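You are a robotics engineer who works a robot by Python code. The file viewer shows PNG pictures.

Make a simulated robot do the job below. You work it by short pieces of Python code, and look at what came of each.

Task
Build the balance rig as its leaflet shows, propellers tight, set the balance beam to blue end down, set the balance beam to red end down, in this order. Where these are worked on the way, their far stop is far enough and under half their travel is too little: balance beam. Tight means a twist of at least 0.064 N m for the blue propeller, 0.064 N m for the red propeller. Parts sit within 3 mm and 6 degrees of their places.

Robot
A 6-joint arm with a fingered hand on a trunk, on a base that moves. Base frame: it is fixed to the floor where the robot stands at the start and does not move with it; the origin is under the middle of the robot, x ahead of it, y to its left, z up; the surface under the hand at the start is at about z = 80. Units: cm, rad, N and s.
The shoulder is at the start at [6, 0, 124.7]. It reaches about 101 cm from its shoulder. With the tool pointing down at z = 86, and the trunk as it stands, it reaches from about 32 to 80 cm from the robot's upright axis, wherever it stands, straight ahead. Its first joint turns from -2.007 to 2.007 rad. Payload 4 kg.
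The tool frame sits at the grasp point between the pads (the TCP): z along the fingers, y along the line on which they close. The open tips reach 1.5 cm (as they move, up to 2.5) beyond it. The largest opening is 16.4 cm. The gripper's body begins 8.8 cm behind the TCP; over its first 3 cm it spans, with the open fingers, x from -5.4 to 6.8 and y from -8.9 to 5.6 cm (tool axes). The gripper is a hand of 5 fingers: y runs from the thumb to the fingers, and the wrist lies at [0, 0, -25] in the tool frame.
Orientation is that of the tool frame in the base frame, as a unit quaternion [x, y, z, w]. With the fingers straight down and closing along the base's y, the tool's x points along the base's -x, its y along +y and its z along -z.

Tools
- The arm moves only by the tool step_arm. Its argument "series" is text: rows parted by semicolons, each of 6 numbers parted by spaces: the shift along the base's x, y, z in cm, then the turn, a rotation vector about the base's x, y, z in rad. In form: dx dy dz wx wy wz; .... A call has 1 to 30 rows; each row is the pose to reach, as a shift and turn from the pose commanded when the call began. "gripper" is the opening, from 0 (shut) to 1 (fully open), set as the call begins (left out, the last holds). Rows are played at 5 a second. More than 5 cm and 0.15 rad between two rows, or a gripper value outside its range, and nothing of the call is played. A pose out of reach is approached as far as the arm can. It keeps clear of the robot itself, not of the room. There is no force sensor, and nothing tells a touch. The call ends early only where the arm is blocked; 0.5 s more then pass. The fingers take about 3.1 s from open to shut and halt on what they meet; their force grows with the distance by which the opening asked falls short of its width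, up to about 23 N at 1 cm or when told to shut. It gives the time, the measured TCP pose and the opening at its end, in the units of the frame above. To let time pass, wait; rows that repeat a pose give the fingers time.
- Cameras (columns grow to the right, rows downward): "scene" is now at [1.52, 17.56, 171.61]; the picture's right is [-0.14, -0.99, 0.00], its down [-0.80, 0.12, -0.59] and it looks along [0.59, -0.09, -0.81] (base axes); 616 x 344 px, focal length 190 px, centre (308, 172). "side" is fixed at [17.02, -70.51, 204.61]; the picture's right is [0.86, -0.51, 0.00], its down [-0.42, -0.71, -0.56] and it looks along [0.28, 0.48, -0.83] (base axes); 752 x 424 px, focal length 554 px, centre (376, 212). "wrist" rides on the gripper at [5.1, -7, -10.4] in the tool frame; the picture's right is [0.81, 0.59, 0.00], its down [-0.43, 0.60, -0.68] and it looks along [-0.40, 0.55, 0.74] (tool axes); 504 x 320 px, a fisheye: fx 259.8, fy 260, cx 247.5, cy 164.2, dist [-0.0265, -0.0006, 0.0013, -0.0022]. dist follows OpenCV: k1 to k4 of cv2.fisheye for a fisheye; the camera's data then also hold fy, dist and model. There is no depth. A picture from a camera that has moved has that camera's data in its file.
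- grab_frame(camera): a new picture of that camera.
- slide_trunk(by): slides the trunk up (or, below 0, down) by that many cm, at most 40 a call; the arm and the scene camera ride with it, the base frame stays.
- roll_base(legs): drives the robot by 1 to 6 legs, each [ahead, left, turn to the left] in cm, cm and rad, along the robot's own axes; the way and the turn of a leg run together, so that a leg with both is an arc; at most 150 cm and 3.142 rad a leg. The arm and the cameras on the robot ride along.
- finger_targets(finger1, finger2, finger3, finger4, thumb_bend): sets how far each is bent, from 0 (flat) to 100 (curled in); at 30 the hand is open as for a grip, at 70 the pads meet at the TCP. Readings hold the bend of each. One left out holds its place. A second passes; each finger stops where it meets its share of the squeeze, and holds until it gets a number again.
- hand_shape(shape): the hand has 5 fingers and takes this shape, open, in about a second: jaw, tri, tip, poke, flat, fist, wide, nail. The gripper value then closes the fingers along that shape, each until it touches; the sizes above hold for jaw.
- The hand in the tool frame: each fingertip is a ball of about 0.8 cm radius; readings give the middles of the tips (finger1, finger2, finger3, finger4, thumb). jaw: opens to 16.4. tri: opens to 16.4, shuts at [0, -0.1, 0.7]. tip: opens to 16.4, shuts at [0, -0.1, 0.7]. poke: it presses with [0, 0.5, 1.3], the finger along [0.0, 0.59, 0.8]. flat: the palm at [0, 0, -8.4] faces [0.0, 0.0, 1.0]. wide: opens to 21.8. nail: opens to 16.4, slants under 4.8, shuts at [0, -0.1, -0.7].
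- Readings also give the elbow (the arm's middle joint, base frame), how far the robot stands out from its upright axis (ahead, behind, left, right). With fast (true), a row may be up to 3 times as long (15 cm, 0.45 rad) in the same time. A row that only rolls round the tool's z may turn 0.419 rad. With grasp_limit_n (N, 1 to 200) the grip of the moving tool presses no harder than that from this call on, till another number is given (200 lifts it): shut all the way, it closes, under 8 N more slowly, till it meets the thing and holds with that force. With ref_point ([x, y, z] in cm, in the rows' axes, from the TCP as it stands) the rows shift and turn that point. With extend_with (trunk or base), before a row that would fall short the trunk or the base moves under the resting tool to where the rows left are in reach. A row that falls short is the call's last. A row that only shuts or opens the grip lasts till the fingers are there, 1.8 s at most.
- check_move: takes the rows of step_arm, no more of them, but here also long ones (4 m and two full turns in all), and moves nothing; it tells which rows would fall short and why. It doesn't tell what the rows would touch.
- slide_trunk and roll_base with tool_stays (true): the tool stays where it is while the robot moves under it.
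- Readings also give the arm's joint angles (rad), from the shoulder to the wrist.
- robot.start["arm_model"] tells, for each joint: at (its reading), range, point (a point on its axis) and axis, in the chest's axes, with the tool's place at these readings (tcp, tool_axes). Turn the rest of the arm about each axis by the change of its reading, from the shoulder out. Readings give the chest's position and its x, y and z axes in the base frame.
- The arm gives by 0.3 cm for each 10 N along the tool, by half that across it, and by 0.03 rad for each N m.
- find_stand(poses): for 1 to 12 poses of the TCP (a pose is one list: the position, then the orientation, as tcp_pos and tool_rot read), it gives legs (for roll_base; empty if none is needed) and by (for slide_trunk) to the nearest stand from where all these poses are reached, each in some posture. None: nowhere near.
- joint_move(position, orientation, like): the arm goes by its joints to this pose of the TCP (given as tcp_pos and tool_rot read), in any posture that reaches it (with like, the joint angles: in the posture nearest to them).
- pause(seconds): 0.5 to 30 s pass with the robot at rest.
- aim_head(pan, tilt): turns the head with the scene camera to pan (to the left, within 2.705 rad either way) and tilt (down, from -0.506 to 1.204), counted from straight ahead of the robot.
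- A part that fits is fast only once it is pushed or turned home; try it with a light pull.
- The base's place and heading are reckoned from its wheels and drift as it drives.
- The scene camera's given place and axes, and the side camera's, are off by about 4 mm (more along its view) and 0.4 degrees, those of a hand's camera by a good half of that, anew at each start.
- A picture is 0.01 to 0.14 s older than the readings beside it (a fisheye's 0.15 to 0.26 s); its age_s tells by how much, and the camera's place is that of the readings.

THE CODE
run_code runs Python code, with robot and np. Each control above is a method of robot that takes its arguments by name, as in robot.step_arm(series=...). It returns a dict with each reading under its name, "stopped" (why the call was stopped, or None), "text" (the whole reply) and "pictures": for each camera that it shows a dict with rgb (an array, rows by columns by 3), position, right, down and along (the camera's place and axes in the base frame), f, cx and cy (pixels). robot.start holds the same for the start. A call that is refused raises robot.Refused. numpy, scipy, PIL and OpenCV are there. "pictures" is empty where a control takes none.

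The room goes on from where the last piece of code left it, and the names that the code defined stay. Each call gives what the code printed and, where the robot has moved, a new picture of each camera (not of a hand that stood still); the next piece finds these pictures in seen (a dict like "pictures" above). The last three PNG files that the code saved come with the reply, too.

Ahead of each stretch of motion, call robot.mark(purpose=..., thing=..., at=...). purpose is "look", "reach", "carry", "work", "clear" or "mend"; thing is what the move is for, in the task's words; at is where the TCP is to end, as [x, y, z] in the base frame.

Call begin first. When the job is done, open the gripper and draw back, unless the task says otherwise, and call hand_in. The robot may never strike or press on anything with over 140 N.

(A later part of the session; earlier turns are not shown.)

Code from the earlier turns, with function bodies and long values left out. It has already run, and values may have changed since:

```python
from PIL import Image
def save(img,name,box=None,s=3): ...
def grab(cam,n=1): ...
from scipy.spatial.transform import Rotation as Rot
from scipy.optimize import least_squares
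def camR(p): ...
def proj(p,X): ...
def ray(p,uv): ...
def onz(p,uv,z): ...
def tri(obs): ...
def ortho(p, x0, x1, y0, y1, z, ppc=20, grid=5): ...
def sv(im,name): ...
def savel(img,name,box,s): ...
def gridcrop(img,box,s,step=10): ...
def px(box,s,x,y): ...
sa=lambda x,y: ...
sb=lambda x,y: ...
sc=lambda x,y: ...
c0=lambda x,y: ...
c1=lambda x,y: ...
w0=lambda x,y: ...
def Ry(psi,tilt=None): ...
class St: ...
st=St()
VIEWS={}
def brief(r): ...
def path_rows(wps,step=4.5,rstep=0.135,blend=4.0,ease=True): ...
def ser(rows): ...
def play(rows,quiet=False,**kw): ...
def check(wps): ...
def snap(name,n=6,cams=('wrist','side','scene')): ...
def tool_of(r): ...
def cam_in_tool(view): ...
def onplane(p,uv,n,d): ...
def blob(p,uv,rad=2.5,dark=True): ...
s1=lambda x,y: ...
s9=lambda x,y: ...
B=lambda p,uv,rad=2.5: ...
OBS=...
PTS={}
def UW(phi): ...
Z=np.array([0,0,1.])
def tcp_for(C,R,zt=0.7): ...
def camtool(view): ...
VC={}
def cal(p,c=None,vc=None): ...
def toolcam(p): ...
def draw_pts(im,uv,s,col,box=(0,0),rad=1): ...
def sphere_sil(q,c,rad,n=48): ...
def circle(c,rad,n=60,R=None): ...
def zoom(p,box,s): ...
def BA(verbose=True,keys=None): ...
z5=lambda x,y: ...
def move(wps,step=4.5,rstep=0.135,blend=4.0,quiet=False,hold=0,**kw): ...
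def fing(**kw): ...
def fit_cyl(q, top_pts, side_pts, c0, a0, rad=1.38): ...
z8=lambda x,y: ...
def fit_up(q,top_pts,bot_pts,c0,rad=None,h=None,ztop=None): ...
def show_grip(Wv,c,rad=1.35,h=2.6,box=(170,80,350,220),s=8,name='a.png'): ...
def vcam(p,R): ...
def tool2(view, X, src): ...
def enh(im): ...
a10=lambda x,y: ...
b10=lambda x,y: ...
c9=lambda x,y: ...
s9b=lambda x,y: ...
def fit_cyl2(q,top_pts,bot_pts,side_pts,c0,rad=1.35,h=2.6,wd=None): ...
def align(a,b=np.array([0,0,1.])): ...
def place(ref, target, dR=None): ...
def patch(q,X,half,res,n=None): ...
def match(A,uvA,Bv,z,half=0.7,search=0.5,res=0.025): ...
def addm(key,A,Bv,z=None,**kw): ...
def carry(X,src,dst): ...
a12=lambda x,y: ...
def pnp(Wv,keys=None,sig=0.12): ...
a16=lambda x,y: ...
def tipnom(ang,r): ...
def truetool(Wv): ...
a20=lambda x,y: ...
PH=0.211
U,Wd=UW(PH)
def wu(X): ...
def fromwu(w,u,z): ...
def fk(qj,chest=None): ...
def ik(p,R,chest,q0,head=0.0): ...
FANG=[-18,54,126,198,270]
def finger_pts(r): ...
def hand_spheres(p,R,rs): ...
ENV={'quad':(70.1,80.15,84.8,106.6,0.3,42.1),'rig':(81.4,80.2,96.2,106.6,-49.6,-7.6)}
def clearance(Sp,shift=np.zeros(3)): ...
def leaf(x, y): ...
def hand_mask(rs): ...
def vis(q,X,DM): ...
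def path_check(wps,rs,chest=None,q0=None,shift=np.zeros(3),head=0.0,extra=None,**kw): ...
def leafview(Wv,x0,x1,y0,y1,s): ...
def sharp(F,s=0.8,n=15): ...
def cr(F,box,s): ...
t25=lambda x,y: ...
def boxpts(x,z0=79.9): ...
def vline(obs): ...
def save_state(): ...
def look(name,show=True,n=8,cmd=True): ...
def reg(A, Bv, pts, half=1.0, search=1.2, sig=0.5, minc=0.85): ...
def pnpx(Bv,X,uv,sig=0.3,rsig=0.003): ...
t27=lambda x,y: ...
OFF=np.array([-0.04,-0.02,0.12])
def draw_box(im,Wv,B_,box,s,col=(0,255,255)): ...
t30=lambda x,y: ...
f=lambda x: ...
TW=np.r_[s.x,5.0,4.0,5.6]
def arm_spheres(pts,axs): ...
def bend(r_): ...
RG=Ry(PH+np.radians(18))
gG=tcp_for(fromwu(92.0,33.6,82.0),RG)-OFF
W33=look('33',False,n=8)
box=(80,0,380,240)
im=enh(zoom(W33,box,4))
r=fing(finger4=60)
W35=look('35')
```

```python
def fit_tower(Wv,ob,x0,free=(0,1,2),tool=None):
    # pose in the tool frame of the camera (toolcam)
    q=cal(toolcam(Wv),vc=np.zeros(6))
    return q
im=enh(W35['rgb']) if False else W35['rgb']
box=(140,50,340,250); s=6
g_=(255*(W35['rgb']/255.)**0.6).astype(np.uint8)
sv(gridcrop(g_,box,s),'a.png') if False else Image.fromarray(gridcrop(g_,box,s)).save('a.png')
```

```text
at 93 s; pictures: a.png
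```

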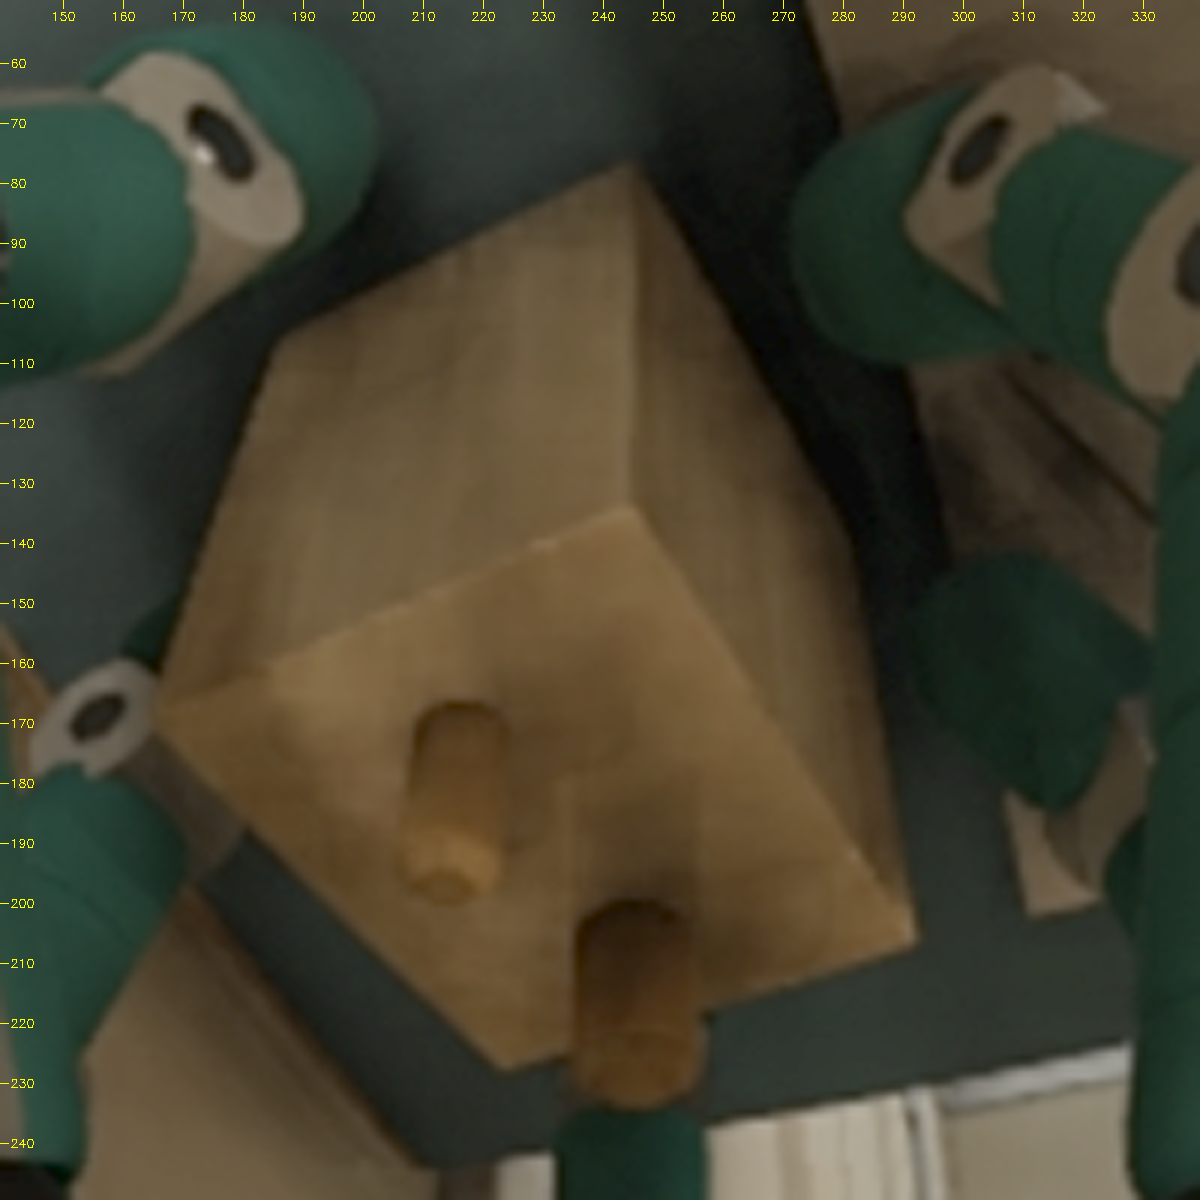

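```python
QT=cal(toolcam(W35),vc=np.zeros(6))
def fitbox_tool(ob,x0,dims=(5,4,5.6),freedims=False,zprior=None):
    # box frame: e1 (long, thick peg side +), e2, up ; x=[centre of bottom (tool), rotvec]
    Rb0=Rot.from_matrix((RG.inv().apply(np.array([U,-Wd if False else Wd,Z]))).T) if False else None
    A=np.array([RG.inv().apply(U),RG.inv().apply(Wd),RG.inv().apply(Z)])
    def pts(x,keys):
        d=x[6:9] if freedims else dims
        L=np.array([[k[0]*d[0]/2,k[1]*d[1]/2,k[2]*d[2]] for k in keys])
        return x[:3]+Rot.from_rotvec(x[3:6]).apply(L@A)
    ks=list(ob); uv=np.array([ob[k] for k in ks])
    def f(x):
        r_=(proj(QT,pts(x,ks))-uv).ravel()/0.4
        if zprior is not None: r_=np.r_[r_,(x[2]-zprior)/0.02]
        return r_
    s=least_squares(f,np.r_[x0,dims] if freedims else x0)
    print('res',np.round(s.fun*0.4,1)); return s.x,(lambda keys:pts(s.x,keys))
box=(140,50,340,250); s=6
ob35={(-1,-1,1):px(box,s,632,506),(-1,1,1):px(box,s,150,712),(1,1,1):px(box,s,507,1072),(1,-1,1):px(box,s,920,940),(-1,-1,0):px(box,s,636,160),(-1,1,0):px(box,s,280,338),(1,-1,0):px(box,s,850,540)}
x35,f35=fitbox_tool(ob35,np.r_[0,0,2.8,0,0,0]); print(x35)
x35b,f35b=fitbox_tool(ob35,np.r_[0,0,2.8,0,0,0],freedims=True,zprior=2.8); print(x35b)
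print('centre offset in w,u', wu(st.p+RG.apply(x35[:3]))-wu(st.p))
for t_ in st.last['fingertips']: print(wu(st.p+RG.apply(t_))-wu(st.p))
print([ (k,np.round(wu(st.p+RG.apply(f35([k])[0]))-wu(st.p),2)) for k in ob35])
```

```text
res [ 0.3 -0.9  0.1  1.1 -0.3 -0.2 -0.6  0.4 -0.2 -0.2  0.8  0.1 -0.1 -0.3]
[-0.6  -0.09  2.93 -0.   -0.01 -0.17]
res [ 0.3 -0.7  0.   0.9  0.  -0.5 -0.5  0.4 -0.2 -0.3  0.3 -0.   0.2  0.3
 -0. ]
[-0.56 -0.14  2.8   0.   -0.01 -0.17  5.03  3.98  5.48]
centre offset in w,u [ 0.6   0.1  -2.93]
[-2.97 -2.13 -0.71]
[-2.92  2.23 -0.55]
[ 1.53  4.65 -0.66]
[ 3.23  0.01 -0.74]
[ 1.55 -4.65 -0.69]
[((-1, -1, 1), array([-1.01, -2.75,  2.63])), ((-1, 1, 1), array([ 2.93, -2.07,  2.68])), ((1, 1, 1), array([2.08, 2.86, 2.71])), ((1, -1, 1), array([-1.86,  2.18,  2.66])), ((-1, -1, 0), array([-0.94, -2.7 , -2.97])), ((-1, 1, 0), array([ 3.  , -2.02, -2.92])), ((1, -1, 0), array([-1.79,  2.22, -2.94]))]
at 93 s; pictures: none, as the robot has not moved
```

```python
r=fing(finger1=58.5,finger2=58.5,finger3=58,finger4=61.5,thumb_bend=58)
r=robot.pause(seconds=0.5); st.last=r; brief(r)
W36=look('36',show=False)
def gam(im,g=0.6): return (255*(im/255.)**g).astype(np.uint8)
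sv(gridcrop(gam(W36['rgb']),box,s),'a.png')
```

```text
t 94.1 tcp [82.62, 52.15, 82.59] rot [-0.263, 0.965, 0.0, -0.003] open 2.45 stopped None
  err [-0.34  0.01  0.01] rot err(mrad) [-1.56  5.79  6.99] joints [-0.634, 1.203, 0.0, 1.157, 0.003, 0.784, -1.475]
  bend [58.0, 58.0, 57.0, 61.0, 57.0] tips [[3.12, -0.97, 0.65], [1.92, 2.61, 0.69], [-1.99, 2.92, 0.62], [-2.62, -0.71, 0.67], [0.0, -3.42, 0.62]]
t 94.6 tcp [82.63, 52.15, 82.58] rot [-0.263, 0.965, 0.0, -0.003] open 2.41 stopped None
  err [-0.33  0.01  0.  ] rot err(mrad) [-1.56  5.79  6.99] joints [-0.634, 1.203, 0.0, 1.159, 0.003, 0.782, -1.475]
  bend [58.0, 59.0, 57.0, 61.0, 57.0] tips [[3.12, -0.97, 0.65], [1.78, 2.67, 0.7], [-1.99, 2.84, 0.64], [-2.62, -0.71, 0.67], [-0.04, -3.22, 0.58]]
camtool err [-0.22 -0.08  0.05] [-1.46  5.79  6.91]
at 95 s; pictures: scene, wrist, side, a.png
```

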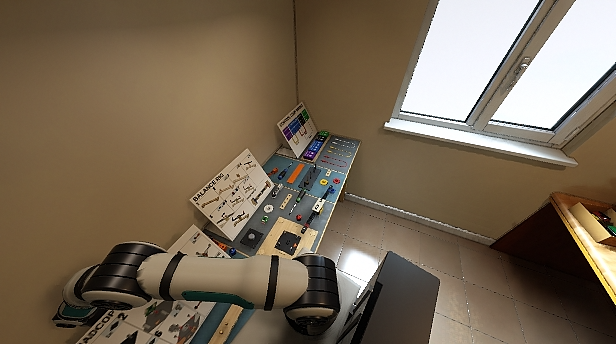

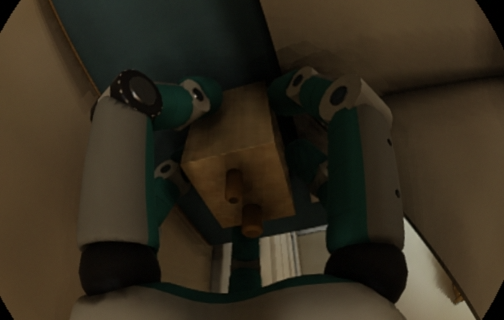

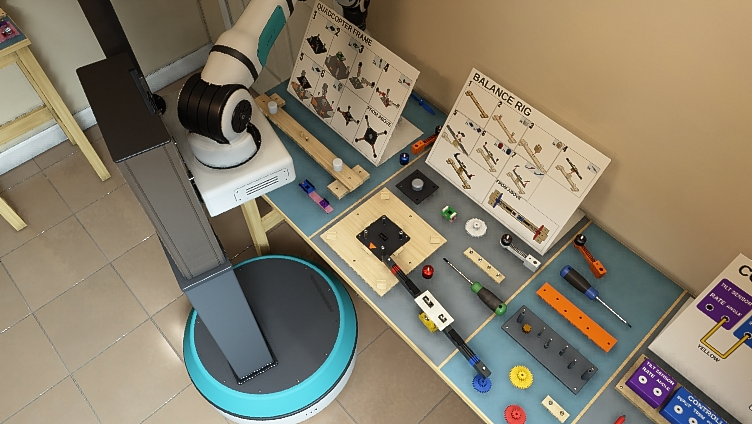

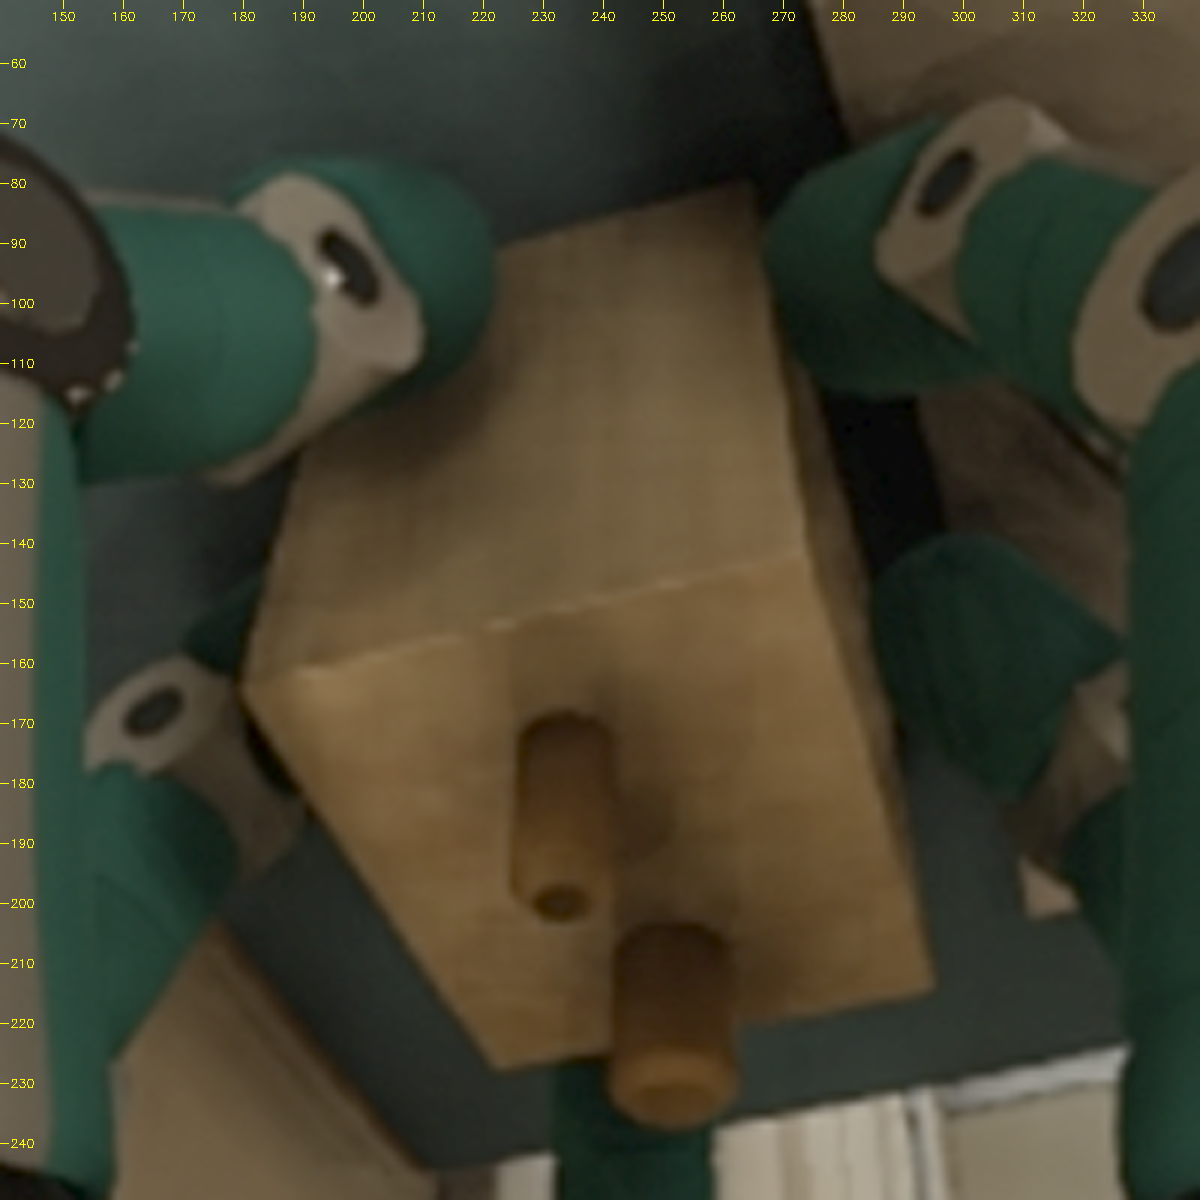

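```python
ob36={(-1,-1,1):px(box,s,806,552),(-1,1,1):px(box,s,240,686),(1,1,1):px(box,s,500,1071),(1,-1,1):px(box,s,936,991),(-1,-1,0):px(box,s,748,182)}
x36,f36=fitbox_tool(ob36,np.r_[0,0,2.8,0,0,0]); print(x36)
print('centre offset in w,u', wu(st.p+RG.apply(x36[:3]))-wu(st.p))
print(ENV, FANG)
for k in ['pegML','pegMR']: print(k,PTS[k],wu(PTS[k]))
d_=PTS['pegML']-PTS['pegMR']; print(np.linalg.norm(d_),np.arctan2(-d_[0],d_[1]))
print(robot.start['arm_model'])
print({k:np.round(v,2) for k,v in PTS.items()})
```

```text
res [-0.1 -0.4  0.2  0.5 -0.2  0.  -0.3  0.   0.3 -0.1]
[-0.2   0.2   2.83  0.01 -0.01  0.01]
centre offset in w,u [ 0.13  0.25 -2.83]
{'quad': (70.1, 80.15, 84.8, 106.6, 0.3, 42.1), 'rig': (81.4, 80.2, 96.2, 106.6, -49.6, -7.6)} [-18, 54, 126, 198, 270]
pegML [54.42 34.55 83.74] [60.45 22.39 83.74]
pegMR [54.97 31.99 83.73] [60.45 19.76 83.73]
2.622185567173774 0.21151078782434626
{'at': [0.29828, 0.18954, 0.0, 1.9813, -0.00017, 0.97075, -1.86907], 'range': [[-1.95477, 1.95477], [-0.31416, 2.70526], [0.0, 0.0], [0.03491, 2.56563], [-2.86234, 2.86234], [-1.41372, 1.41372], [-3.00197, 3.00197]], 'point': [[5.88, -0.05, -9.96], [5.87, -0.05, 0.04], [7.76, -0.64, 10.43], [15.84, -3.14, 33.96], [28.15, -6.93, 29.88], [49.86, -13.59, 14.38], [49.86, -13.59, 7.38]], 'axis': [[0.0011, 0.0004, -1.0], [0.2939, 0.9558, 0.0007], [0.0, 0.0, 0.0], [0.2939, 0.9558, 0.0007], [0.7895, -0.2423, -0.5639], [0.2938, 0.9559, 0.0006], [0.0011, 0.0003, -1.0]], 'slides': [False, False, False, False, False, False, False], 'tcp': [49.88, -13.58, -10.62], 'tool_axes': [[-1.0, 0.0, -0.0011], [0.0, 1.0, 0.0003], [0.0011, 0.0003, -1.0]]}
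{'qA': array([ 59.6 , -16.09,  80.69]), 'qB': array([67.29, -4.25, 80.62]), 'qC': array([47.75, -8.32, 80.47]), 'qD': array([55.46,  3.4 , 80.73]), 'o1': array([ 83.59, -39.58,  81.33]), 'o2': array([ 84.74, -42.97,  81.35]), 'o3': array([ 84.27, -46.34,  81.36]), 'o4': array([ 86.29, -49.47,  81.27]), 'ghole': array([ 70.82, -37.93,  83.01]), 'fRb': array([62.9 , 15.19, 81.37]), 'fRm': array([58.81, 13.85, 82.7 ]), 'fRf': array([54.52, 13.45, 81.3 ]), 'sdtip': array([ 67.71, -19.36,  80.3 ]), 'plate c1': array([ 57.01, -26.58,  86.1 ]), 'plate c2': array([ 53.07, -27.32,  86.01]), 'Q bot right': array([68.44, 15.01, 80.15]), 'BR bot left': array([81.18,  9.66, 80.25]), 'qplate corner': array([ 71.44, -15.27,  80.51]), 'red stud': array([ 52.67, -15.16,  85.58]), 'stop1 top': array([ 61.94, -28.14,  82.44]), 'BR top left': array([ 95.69,  12.55, 106.54]), 'BR top right': array([104.45, -28.21, 106.59]), 'Q top right': array([ 82.77,  18.1 , 106.59]), 'Q top left': array([ 74.06,  58.73, 106.35]), 'mat corner': array([40.9 ,  3.89, 79.65]), 'bluebrd': array([47.73, 18.08, 81.27]), 'purple': array([49.18, 10.74, 81.16]), 'foot screw L front': array([46.33, 51.62, 81.22]), 'blue motor': array([76.21, 12.89, 81.27]), 'blue prop': array([93.81, 30.65, 79.86]), 'stop2 top': array([ 60.41, -40.73,  82.5 ]), 'gscrew': array([ 76.38, -40.9 ,  80.62]), 'gcorner': array([ 76.86, -39.81,  80.53]), 'plate c3': array([ 58.93, -35.85,  86.15]), 'gscrew2': array([ 69.94, -42.29,  80.62]), 'gcorner2': array([ 68.91, -41.65,  80.22]), 'stop1b': array([ 61.32, -32.21,  82.24]), 'pegL': array([51.5 , 48.15, 83.32]), 'pegML': array([54.42, 34.55, 83.74]), 'pegMR': array([54.97, 31.99, 83.73]), 'fLm': array([50.46, 53.05, 82.65]), 'footRb c1': array([64.93, 13.03, 81.11]), 'footRb c2': array([63.88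, 17.85, 81.08]), 'footLf c': array([44.36, 53.92, 80.95]), 'boardLf c': array([47.45, 55.6 , 82.28]), 'footLf c2': array([45.3 , 49.16, 80.16]), 'arrow1': array([65.97, 38.07, 84.37]), 'arrow2': array([64.58, 40.35, 82.66]), 'lscrew': array([67.15, 38.4 , 86.52]), 'plate c4': array([ 55.07, -36.53,  85.86]), 'blue stud': array([ 59.42, -48.01,  85.45]), 'ygear': array([ 65.59, -53.2 ,  81.38]), 'pegR': array([57.79, 18.68, 83.56]), 'footRf c': array([52.6 , 15.59, 81.12]), 'boardRf c': array([57.11, 10.55, 82.32]), 'bmotor tip': array([76.16, 12.99, 82.97]), 'boardRb c': array([61.75, 11.46, 82.4 ]), 'qplate c2': array([66.42,  7.6 , 80.7 ])}
at 95 s; pictures: none, as the robot has not moved
```

```python
up_=st.p+[0,0,29.0]
path_check([(up_,RG)],[3.2,3.2,3.4,2.7,3.3])
robot.mark(purpose='carry',thing='tower',at=[54.7,33.3,85.3])
r=fing(finger1=59.5,finger2=59.5,finger3=59,finger4=62.5,thumb_bend=59)
r=move([(st.p+[0,0,4.0],RG)],step=2.0,hold=1)
W37=look('37',show=True)
```

```text
8 rows; ik ok True hand {'wall': 1.6, 'table': 3.4, 'quad': 1.4, 'rig': 30.6} arm {'wall': 3.6, 'table': 25.9, 'quad': 3.2, 'rig': 35.7} 
  q end [-0.63  0.75  0.    1.2   0.    1.19 -1.47] qmin [-0.63  0.75  0.    1.17  0.    0.81 -1.47] qmax [-0.63  1.17  0.    1.26  0.    1.19 -1.47]
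t 95.6 tcp [82.64, 52.15, 82.63] rot [-0.263, 0.965, 0.0, -0.002] open 2.17 stopped None
  err [-0.32  0.01  0.05] rot err(mrad) [-1.04  3.86  6.99] joints [-0.634, 1.201, 0.0, 1.159, 0.003, 0.782, -1.473]
  bend [59.0, 59.0, 57.0, 60.0, 60.0] tips [[2.91, -0.72, 0.81], [1.93, 2.36, 0.72], [-2.0, 2.77, 0.77], [-2.47, -1.02, 0.76], [0.05, -2.97, 0.82]]
t 96.6 tcp [82.67, 52.17, 86.69] rot [-0.263, 0.965, 0.0, -0.003] open 2.16 stopped None
  err [-0.29  0.03  0.11] rot err(mrad) [-1.56  5.79  6.99] joints [-0.632, 1.115, 0.0, 1.21, 0.003, 0.819, -1.475]
  bend [59.0, 59.0, 57.0, 60.0, 60.0] tips [[2.91, -0.72, 0.81], [1.93, 2.36, 0.72], [-2.0, 2.77, 0.77], [-2.47, -1.02, 0.76], [0.05, -2.97, 0.82]]
camtool err [-0.27  0.    0.15] [-2.02  5.92  7.89]
at 97 s; pictures: scene, wrist, side, w.png
```

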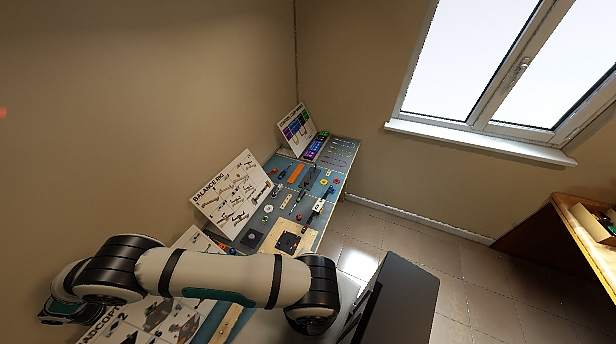

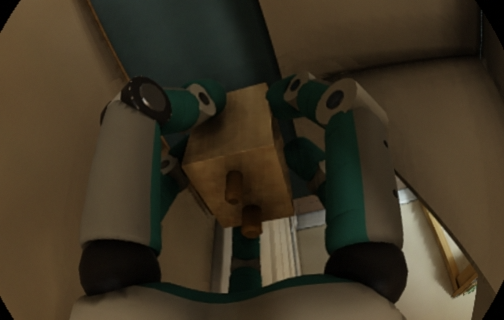

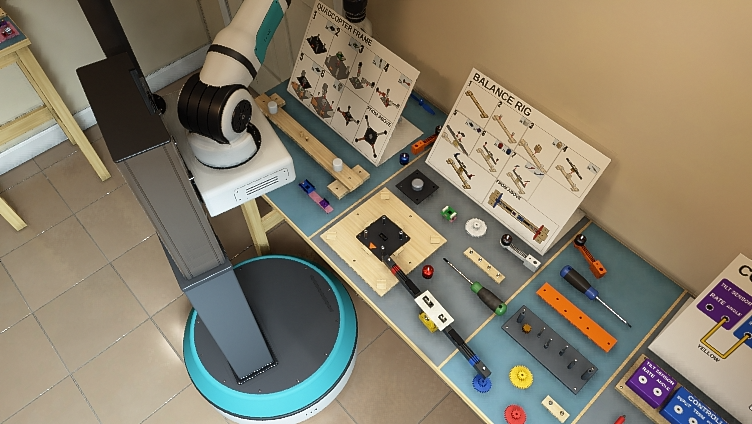

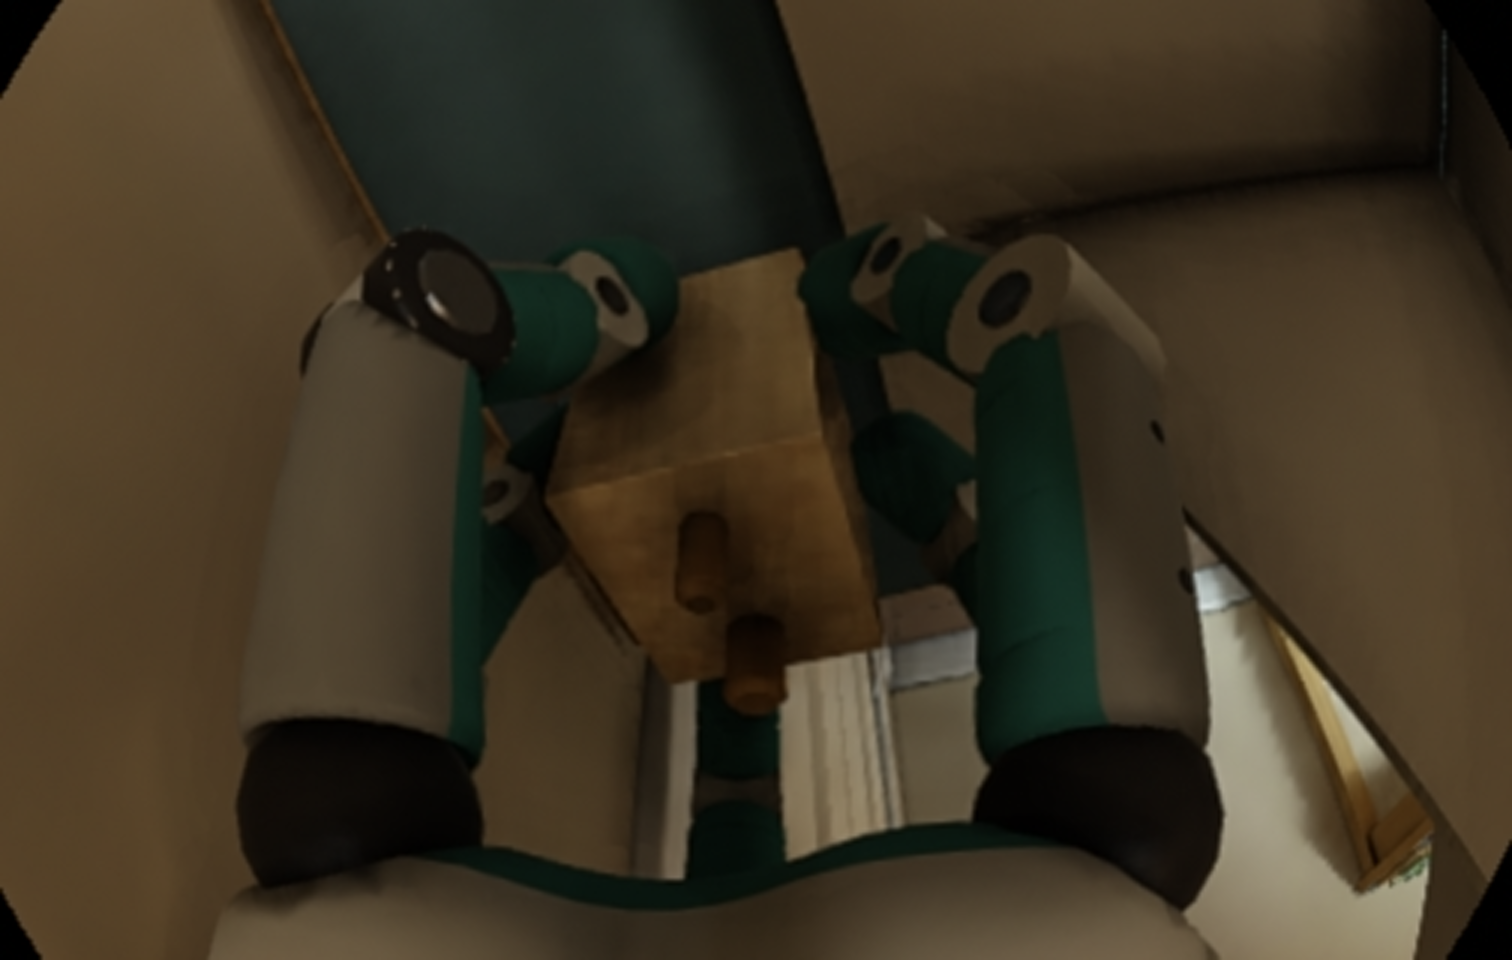

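```python
r=move([(np.array([st.p[0],st.p[1],111.8]),RG)],step=4.5)
bx=np.array(r['robot x, y, heading']); print(bx, r['trunk travel left (down, up)'])
if not r['stopped'] and r['tcp_pos'][2]>111:
    r=robot.roll_base(legs=[[-bx[0],-bx[1],0]]); st.last=r; brief(r); print(r['robot x, y, heading'],r['chest position'],r['text'][:600])
```

```text
t 98.4 tcp [82.5, 52.17, 111.97] rot [-0.263, 0.965, 0.0, -0.003] open 2.13 stopped None
  err [-0.46  0.03  0.17] rot err(mrad) [-1.56  5.79  6.99] joints [-0.632, 0.733, 0.0, 1.213, 0.003, 1.197, -1.473]
  bend [59.0, 59.0, 57.0, 60.0, 60.0] tips [[2.91, -0.72, 0.81], [1.93, 2.36, 0.72], [-2.0, 2.77, 0.77], [-2.47, -1.02, 0.76], [0.05, -2.97, 0.82]]
[23.73 13.4   0.  ] [-77.5, 21.5]
t 100.7 tcp [58.88, 39.28, 111.86] rot [-0.263, 0.965, 0.0, -0.002] open 2.13 stopped None
  err [-24.08 -12.86   0.06] rot err(mrad) [-1.04  3.86  6.99] joints [-0.632, 0.733, 0.0, 1.216, 0.003, 1.196, -1.475]
  bend [59.0, 59.0, 57.0, 60.0, 60.0] tips [[2.91, -0.72, 0.81], [1.93, 2.36, 0.72], [-2.0, 2.77, 0.77], [-2.47, -1.02, 0.76], [0.05, -2.97, 0.82]]
[-0.15, 0.64, 0.001] [0.1, 0.5, 124.63] time: 100.7
tcp_pos: [58.88, 39.28, 111.86]
tool_rot: [-0.263, 0.965, 0.0, -0.002]
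opening: 2.13
shape: fingers
bend: [59.0, 59.0, 57.0, 60.0, 60.0]
fingertips: [[2.91, -0.72, 0.81], [1.93, 2.36, 0.72], [-2.0, 2.77, 0.77], [-2.47, -1.02, 0.76], [0.05, -2.97, 0.82]]
joint angles: [-0.632, 0.733, 0.0, 1.216, 0.003, 1.196, -1.475]
elbow: [27.45, 16.21, 148.4]
trunk travel left (down, up): [-77.5, 21.5]
robot x, y, heading: [-0.15, 0.64, 0.001]
stands out: [65.7, 30.9, 46.3, 30.8]
chest position: [0.1, 0.5, 124.63]
chest axes: [[1.0, 0.0007, -0.0014], [-0.0007, 1.0, -0.0021], [0.0014, 0.0021, 1.0]
at 101 s; pictures: scene, wrist, side
```

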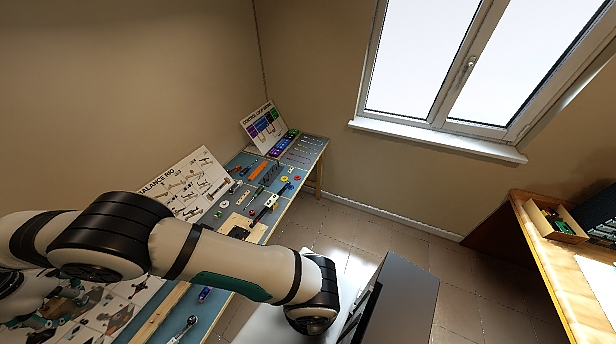

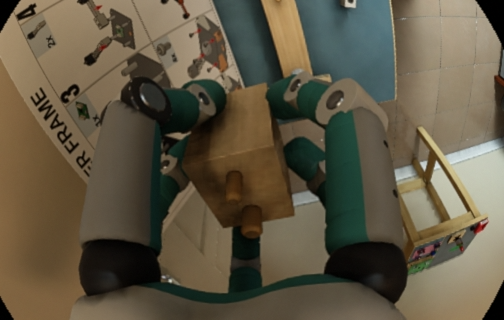

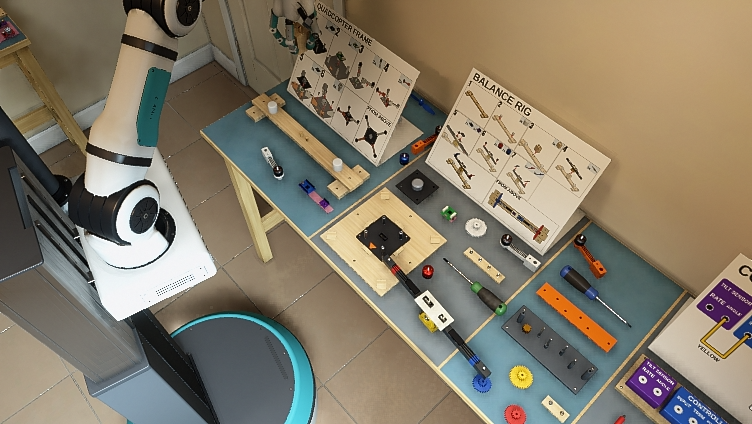

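```python
st.p=st.p+np.array([-23.65,-12.92,-0.05])
PM=(PTS['pegML']+PTS['pegMR'])/2
tb=RG.apply(x36[:3]); print(tb)
goal=np.r_[PM[:2]-tb[:2],95.0]
path_check([(goal,RG)],[3.2,3.2,3.4,2.7,3.3])
r=move([(goal,RG)],hold=2)
W38=look('38')
```

```text
[ 0.07  0.27 -2.83]
6 rows; ik ok True hand {'wall': 28.1, 'table': 13.5, 'quad': 11.5, 'rig': 33.2} arm {'wall': 30.1, 'table': 36.0, 'quad': 23.2, 'rig': 41.8} 
  q end [-0.59  0.79  0.    1.59  0.    0.76 -1.51] qmin [-0.62  0.74  0.    1.25  0.    0.76 -1.51] qmax [-0.59  0.79  0.    1.59  0.    1.15 -1.47]
t 102.5 tcp [54.27, 33.14, 95.18] rot [-0.263, 0.965, 0.0, -0.002] open 2.13 stopped None
  err [-0.35  0.14  0.18] rot err(mrad) [-1.04  3.86  6.99] joints [-0.593, 0.778, 0.0, 1.607, 0.003, 0.757, -1.513]
  bend [59.0, 59.0, 57.0, 60.0, 60.0] tips [[2.91, -0.72, 0.81], [1.93, 2.36, 0.72], [-2.0, 2.77, 0.77], [-2.47, -1.02, 0.76], [0.05, -2.97, 0.82]]
camtool err [-0.29  0.13  0.29] [-0.31  6.71  9.71]
at 103 s; pictures: scene, wrist, side, w.png
```

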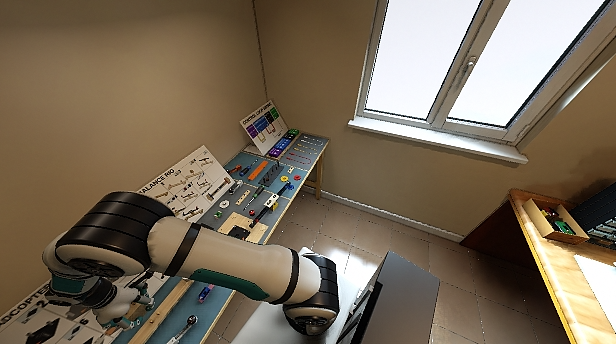

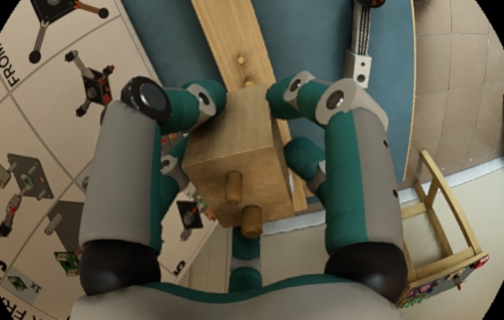

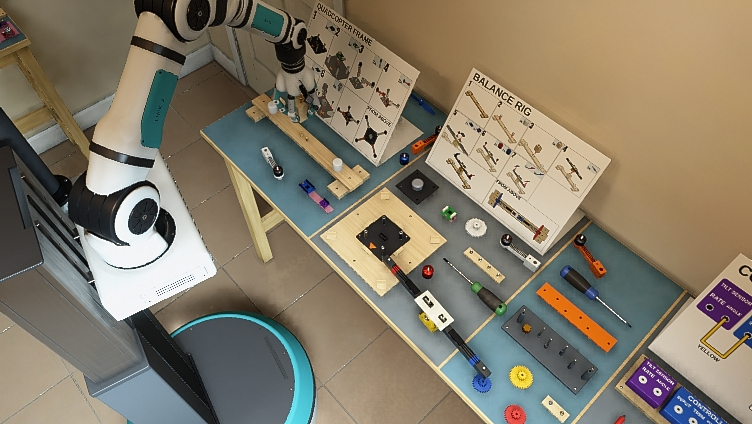

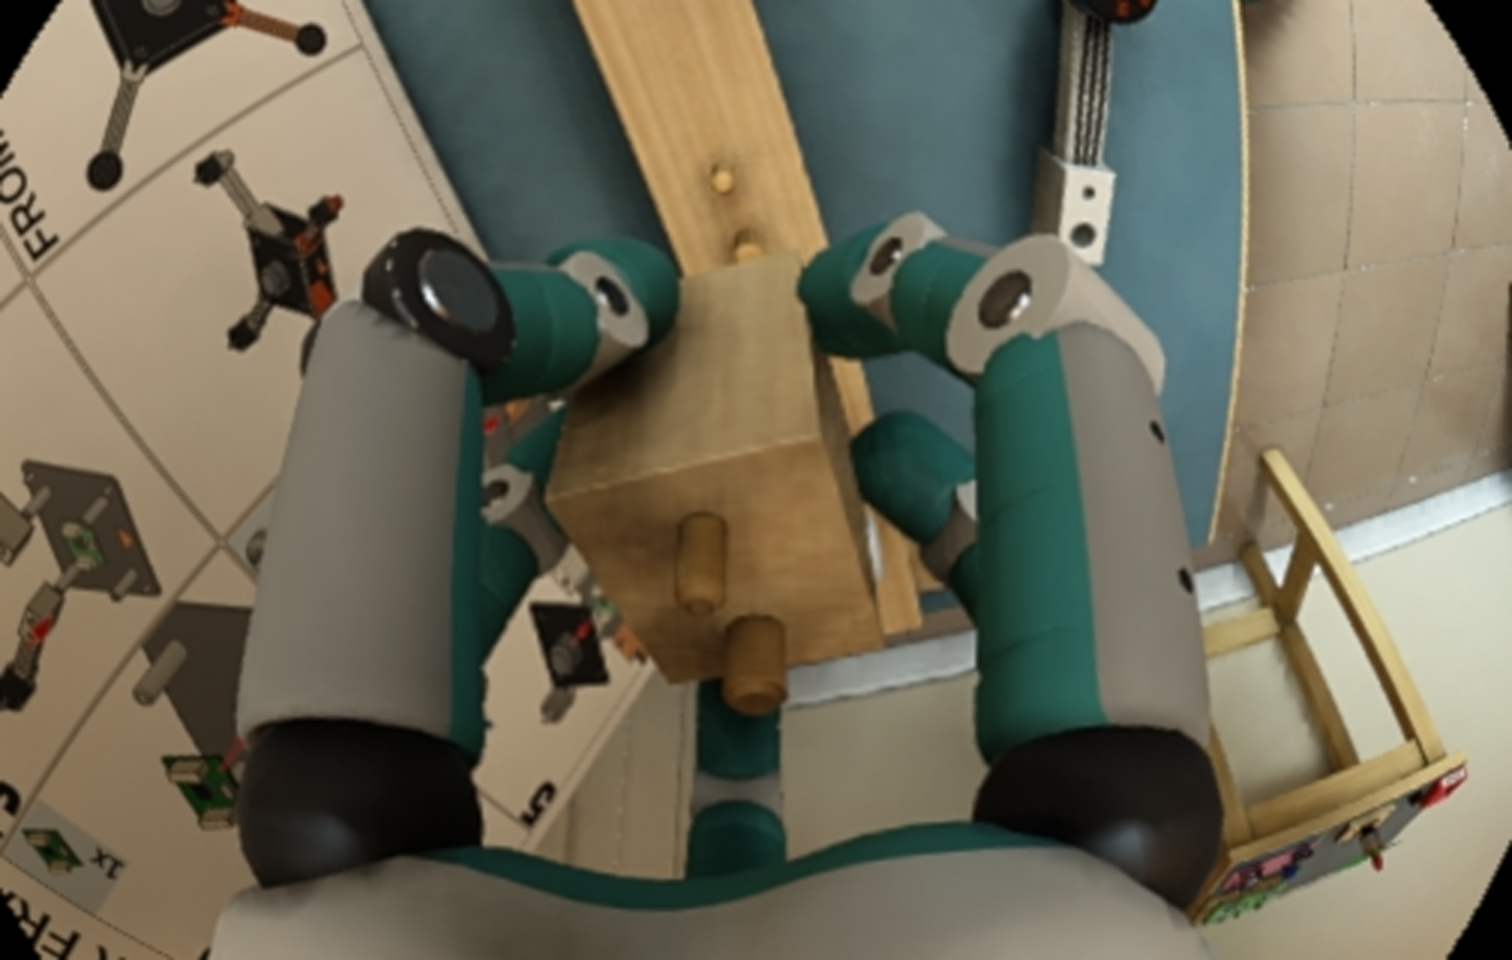

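```python
bA=(190,0,290,100); im=gridcrop(W38['rgb'],bA,10)
for k in ['pegML','pegMR']:
    draw_pts(im,proj(cal(W38),PTS[k]),10,(255,0,0),bA,2)
sv(im,'a.png')
sv(gridcrop(gam(W38['rgb'],0.8),(170,70,310,250),7),'b.png')
print([(p['name'],p['cam'],np.round(uv,1)) for p,uv in OBS['pegMR']])
print([(p['name'],p['cam'],np.round(uv,1)) for p,uv in OBS['pegML']])
print(OFF, VC.keys())
```

```text
[('9', 'wrist', array([227.8,  66.2])), ('10', 'wrist', array([53.8,  5.8])), ('11', 'wrist', array([31.3, 14.1])), ('12', 'wrist', array([16.6, 17.2])), ('13', 'wrist', array([14. , 16.5])), ('14', 'wrist', array([14.7, 17.6]))]
[('9', 'wrist', array([253.2,  82.3])), ('10', 'wrist', array([76.9, 15.9])), ('11', 'wrist', array([56.1, 25.9])), ('12', 'wrist', array([41.5, 29.1])), ('13', 'wrist', array([38.5, 28.6])), ('14', 'wrist', array([39.7, 30. ])), ('15', 'wrist', array([99.2, 12.1]))]
[-0.04 -0.02  0.12] dict_keys(['0', '1', '2', '4', '8', '9', '10', '11', '12', '13', '14', '15', '16', '19', '20', '21', '22', '23', '25', '26', '27'])
at 103 s; pictures: a.png, b.png
```

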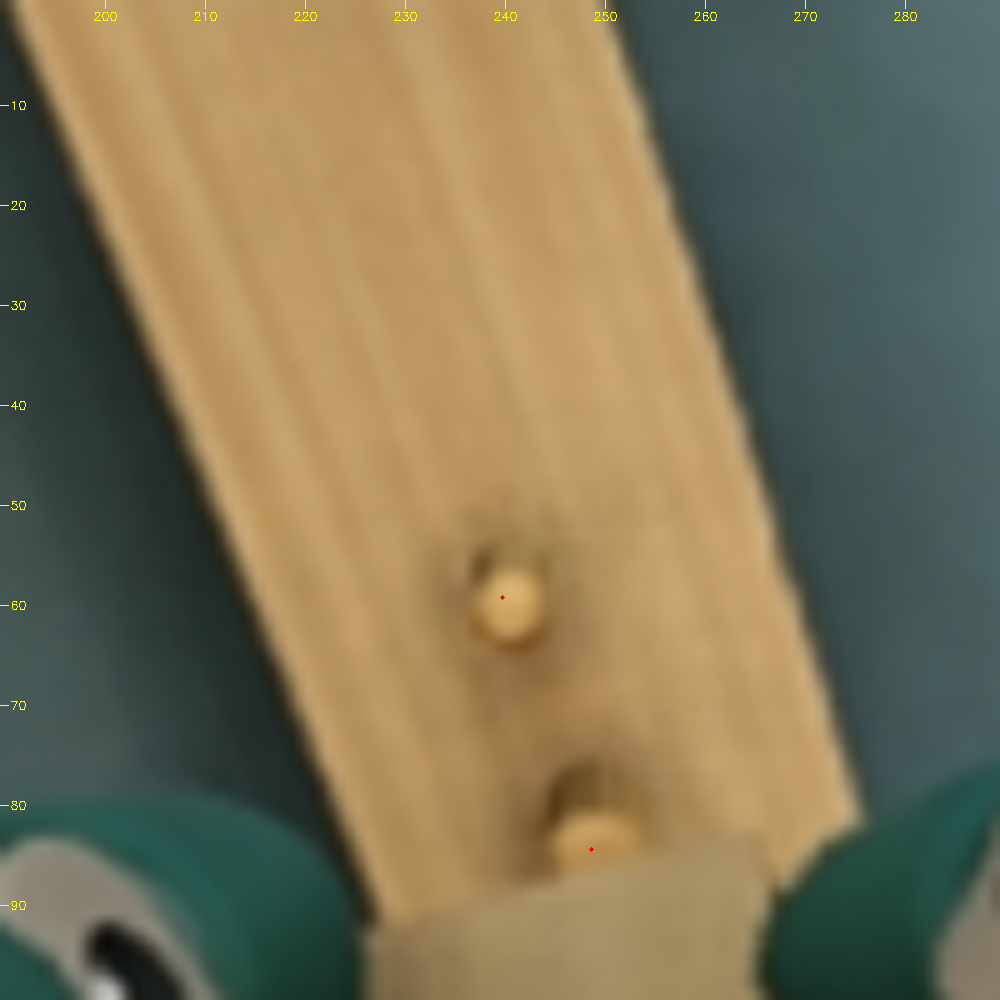

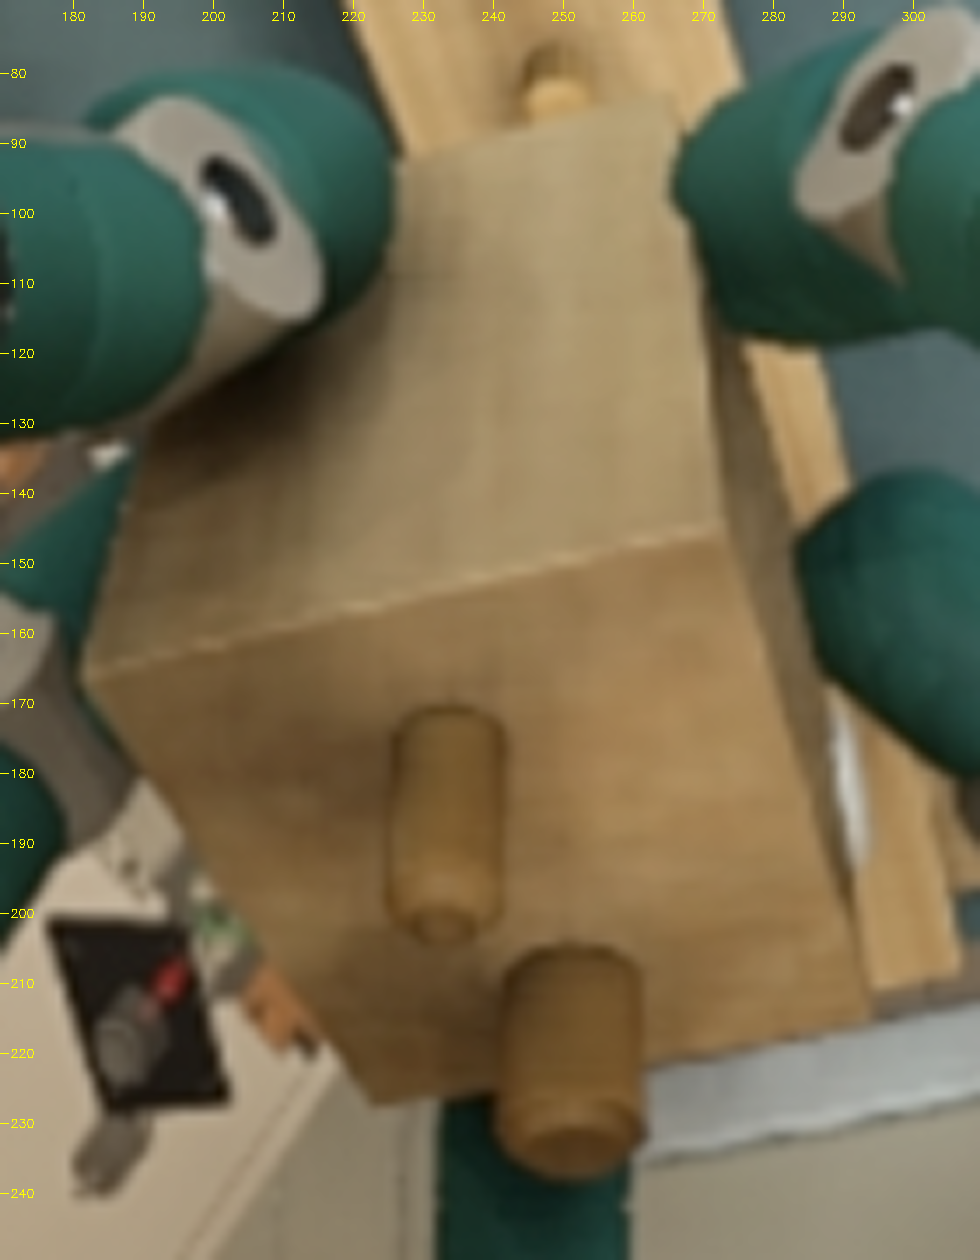

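```python
bB=(170,70,310,250); s=7
ob38={(-1,-1,1):px(bB,s,722,533),(-1,1,1):px(bB,s,80,683),(1,1,1):px(bB,s,370,1107),(1,-1,1):px(bB,s,874,1020),(-1,-1,0):px(bB,s,668,93)}
x38,f38=fitbox_tool(ob38,np.r_[0,0,2.8,0,0,0]); print(x38)
x38h,f38h=fitbox_tool(ob38,np.r_[0,0,2.8,0,0,0],dims=(5,4,5.5)); print(x38h)
im=zoom(W38,bB,s)
for kx,rr in((-1.3/2.5,0.3),(1.3/2.5,0.4)):
    for hz in (1,1+1.0/5.6,1+1.2/5.6):
        ring=[(kx+rr*np.cos(a_)/2.5,rr*np.sin(a_)/2,hz) for a_ in np.linspace(0,6.28,24)]
        draw_pts(im,proj(QT,f38(ring)),s,(0,255,255),bB)
for a_,b_ in [((-1,-1,0),(-1,1,0)),((-1,-1,0),(-1,-1,1)),((-1,1,0),(-1,1,1)),((1,-1,0),(1,-1,1)),((-1,-1,0),(1,-1,0))]:
    draw_pts(im,proj(QT,f38(np.linspace(a_,b_,20))),s,(255,0,0),bB)
sv(im,'b.png')
# pegs in the tool frame: rays cut with their known height
qv=cal(W38)
pR=onz(qv,px(bA,10,508,612),83.73); pL=onz(qv,px(bA,10,597,858),83.74); print(pR-PTS['pegMR'],pL-PTS['pegML'],np.linalg.norm(pL-pR))
# board edges
eL=[onz(qv,px(bA,10,*x),82.45) for x in [(14,10),(200,470),(375,915)]]; eR=[onz(qv,px(bA,10,*x),82.45) for x in [(612,10),(745,440),(858,800)]]
print(wu(np.array(eL)),wu(np.array(eR)),wu(pR),wu(pL))
t38,R38=truetool(W38); print(t38-st.p,(R38*st.R.inv()).as_rotvec())
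hb=t38+R38.apply(f38([(-.52,0,0),(.52,0,0),(0,0,0),(0,0,1)])); print(wu(hb))
```

```text
res [-0.  -0.1  0.2 -0.1  0.5  0.2 -0.6  0.4 -0.1 -0.4]
[-0.3   0.38  2.98  0.02  0.01  0.01]
res [ 0.1 -0.1 -0.  -0.   0.5  0.1 -0.5  0.3 -0.  -0.2]
[-0.27  0.34  2.86  0.02  0.01  0.01]
[-0.03  0.15 -0.  ] [-0.04  0.1  -0.  ] 2.5689239781312665
[[62.81 13.34 82.45]
 [62.82 18.08 82.45]
 [62.86 23.   82.45]] [[58.   15.09 82.45]
 [58.05 19.34 82.45]
 [58.   23.19 82.45]] [60.45 19.92 83.73] [60.43 22.49 83.74]
[ 0. -0. -0.] [-0.    0.01  0.01]
[[60.45 19.99 92.04]
 [60.47 22.59 91.99]
 [60.46 21.29 92.02]
 [60.52 21.41 97.61]]
at 103 s; pictures: b.png
```

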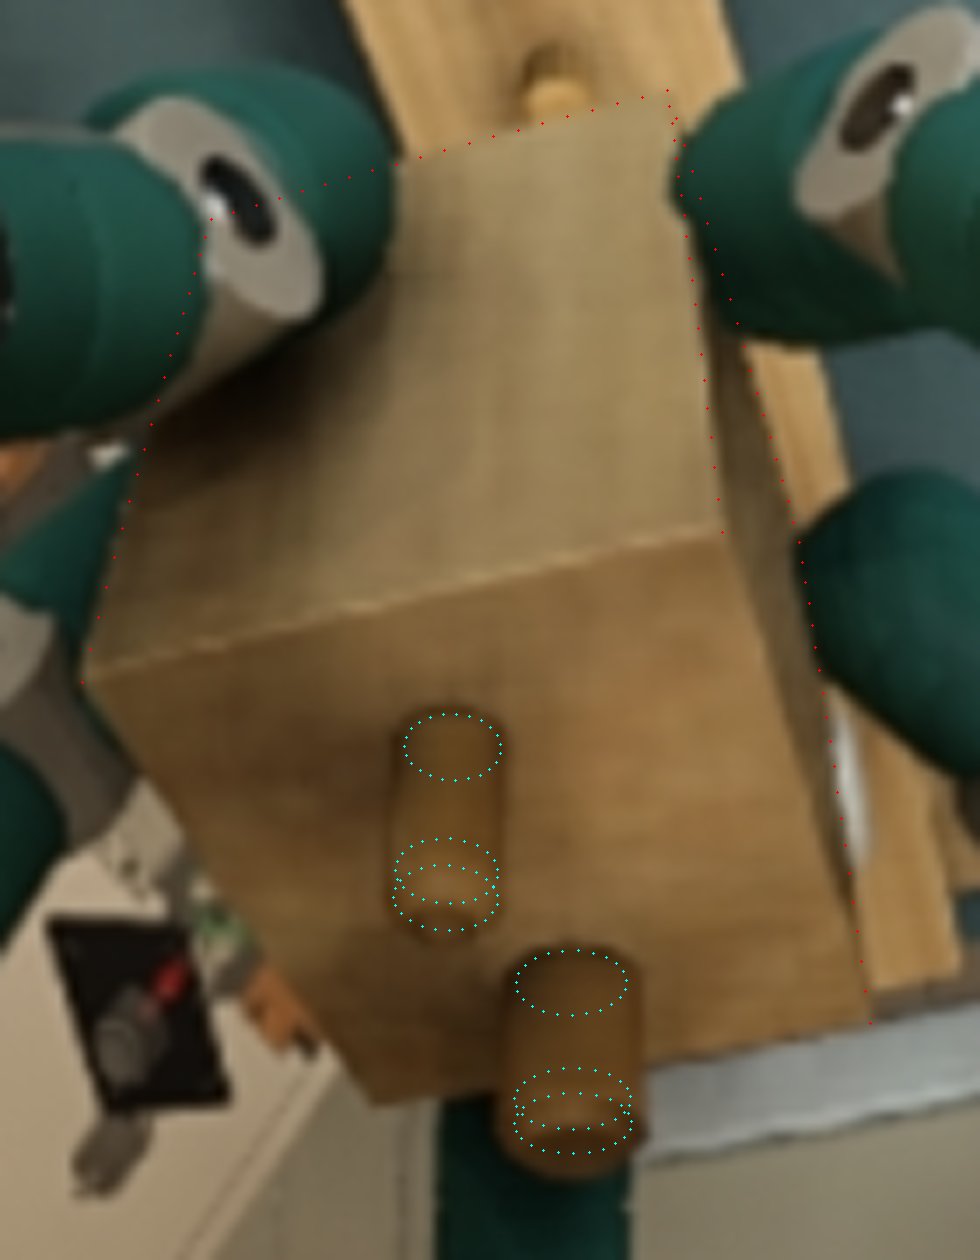

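```python
upv=(hb[3]-hb[2])/np.linalg.norm(hb[3]-hb[2]); dR=align(upv); print(dR.as_rotvec())
e_=hb[1]-hb[0]; yaw=np.arctan2(-e_[0],e_[1]); print(yaw)
dR=Rot.from_rotvec([0,0,(PH+0.001)-yaw])*dR
tg=(pR+pL)/2; tg[2]=86.5
p1,R1=place(hb[2],tg,dR); print(p1-st.p)
r=move([(p1,R1)],step=3.0,hold=2)
W39=look('39',show=False)
bA=(195,35,295,135); im=gridcrop(W39['rgb'],bA,10)
for P_ in (pR,pL): draw_pts(im,proj(cal(W39),P_),10,(255,0,0),bA,2)
draw_pts(im,proj(QT,f38(np.linspace((-1,-1,0),(-1,1,0),20))),10,(255,0,0),bA)
sv(im,'a.png')
```

```text
[ 0.02 -0.01  0.  ]
0.2063792621521022
[-0.02 -0.16 -5.53]
t 103.5 tcp [54.07, 33.02, 89.64] rot [-0.269, 0.963, 0.01, 0.003] open 2.13 stopped None
  err [-0.53  0.18  0.17] rot err(mrad) [-2.18  4.77 14.05] joints [-0.586, 0.876, 0.0, 1.602, 0.03, 0.649, -1.55]
  bend [59.0, 59.0, 57.0, 60.0, 60.0] tips [[2.91, -0.72, 0.81], [1.93, 2.36, 0.72], [-2.0, 2.77, 0.77], [-2.47, -1.02, 0.76], [0.05, -2.97, 0.82]]
camtool err [-0.4   0.23  0.19] [-1.79  3.1  13.57]
at 103 s; pictures: scene, wrist, side, a.png
```

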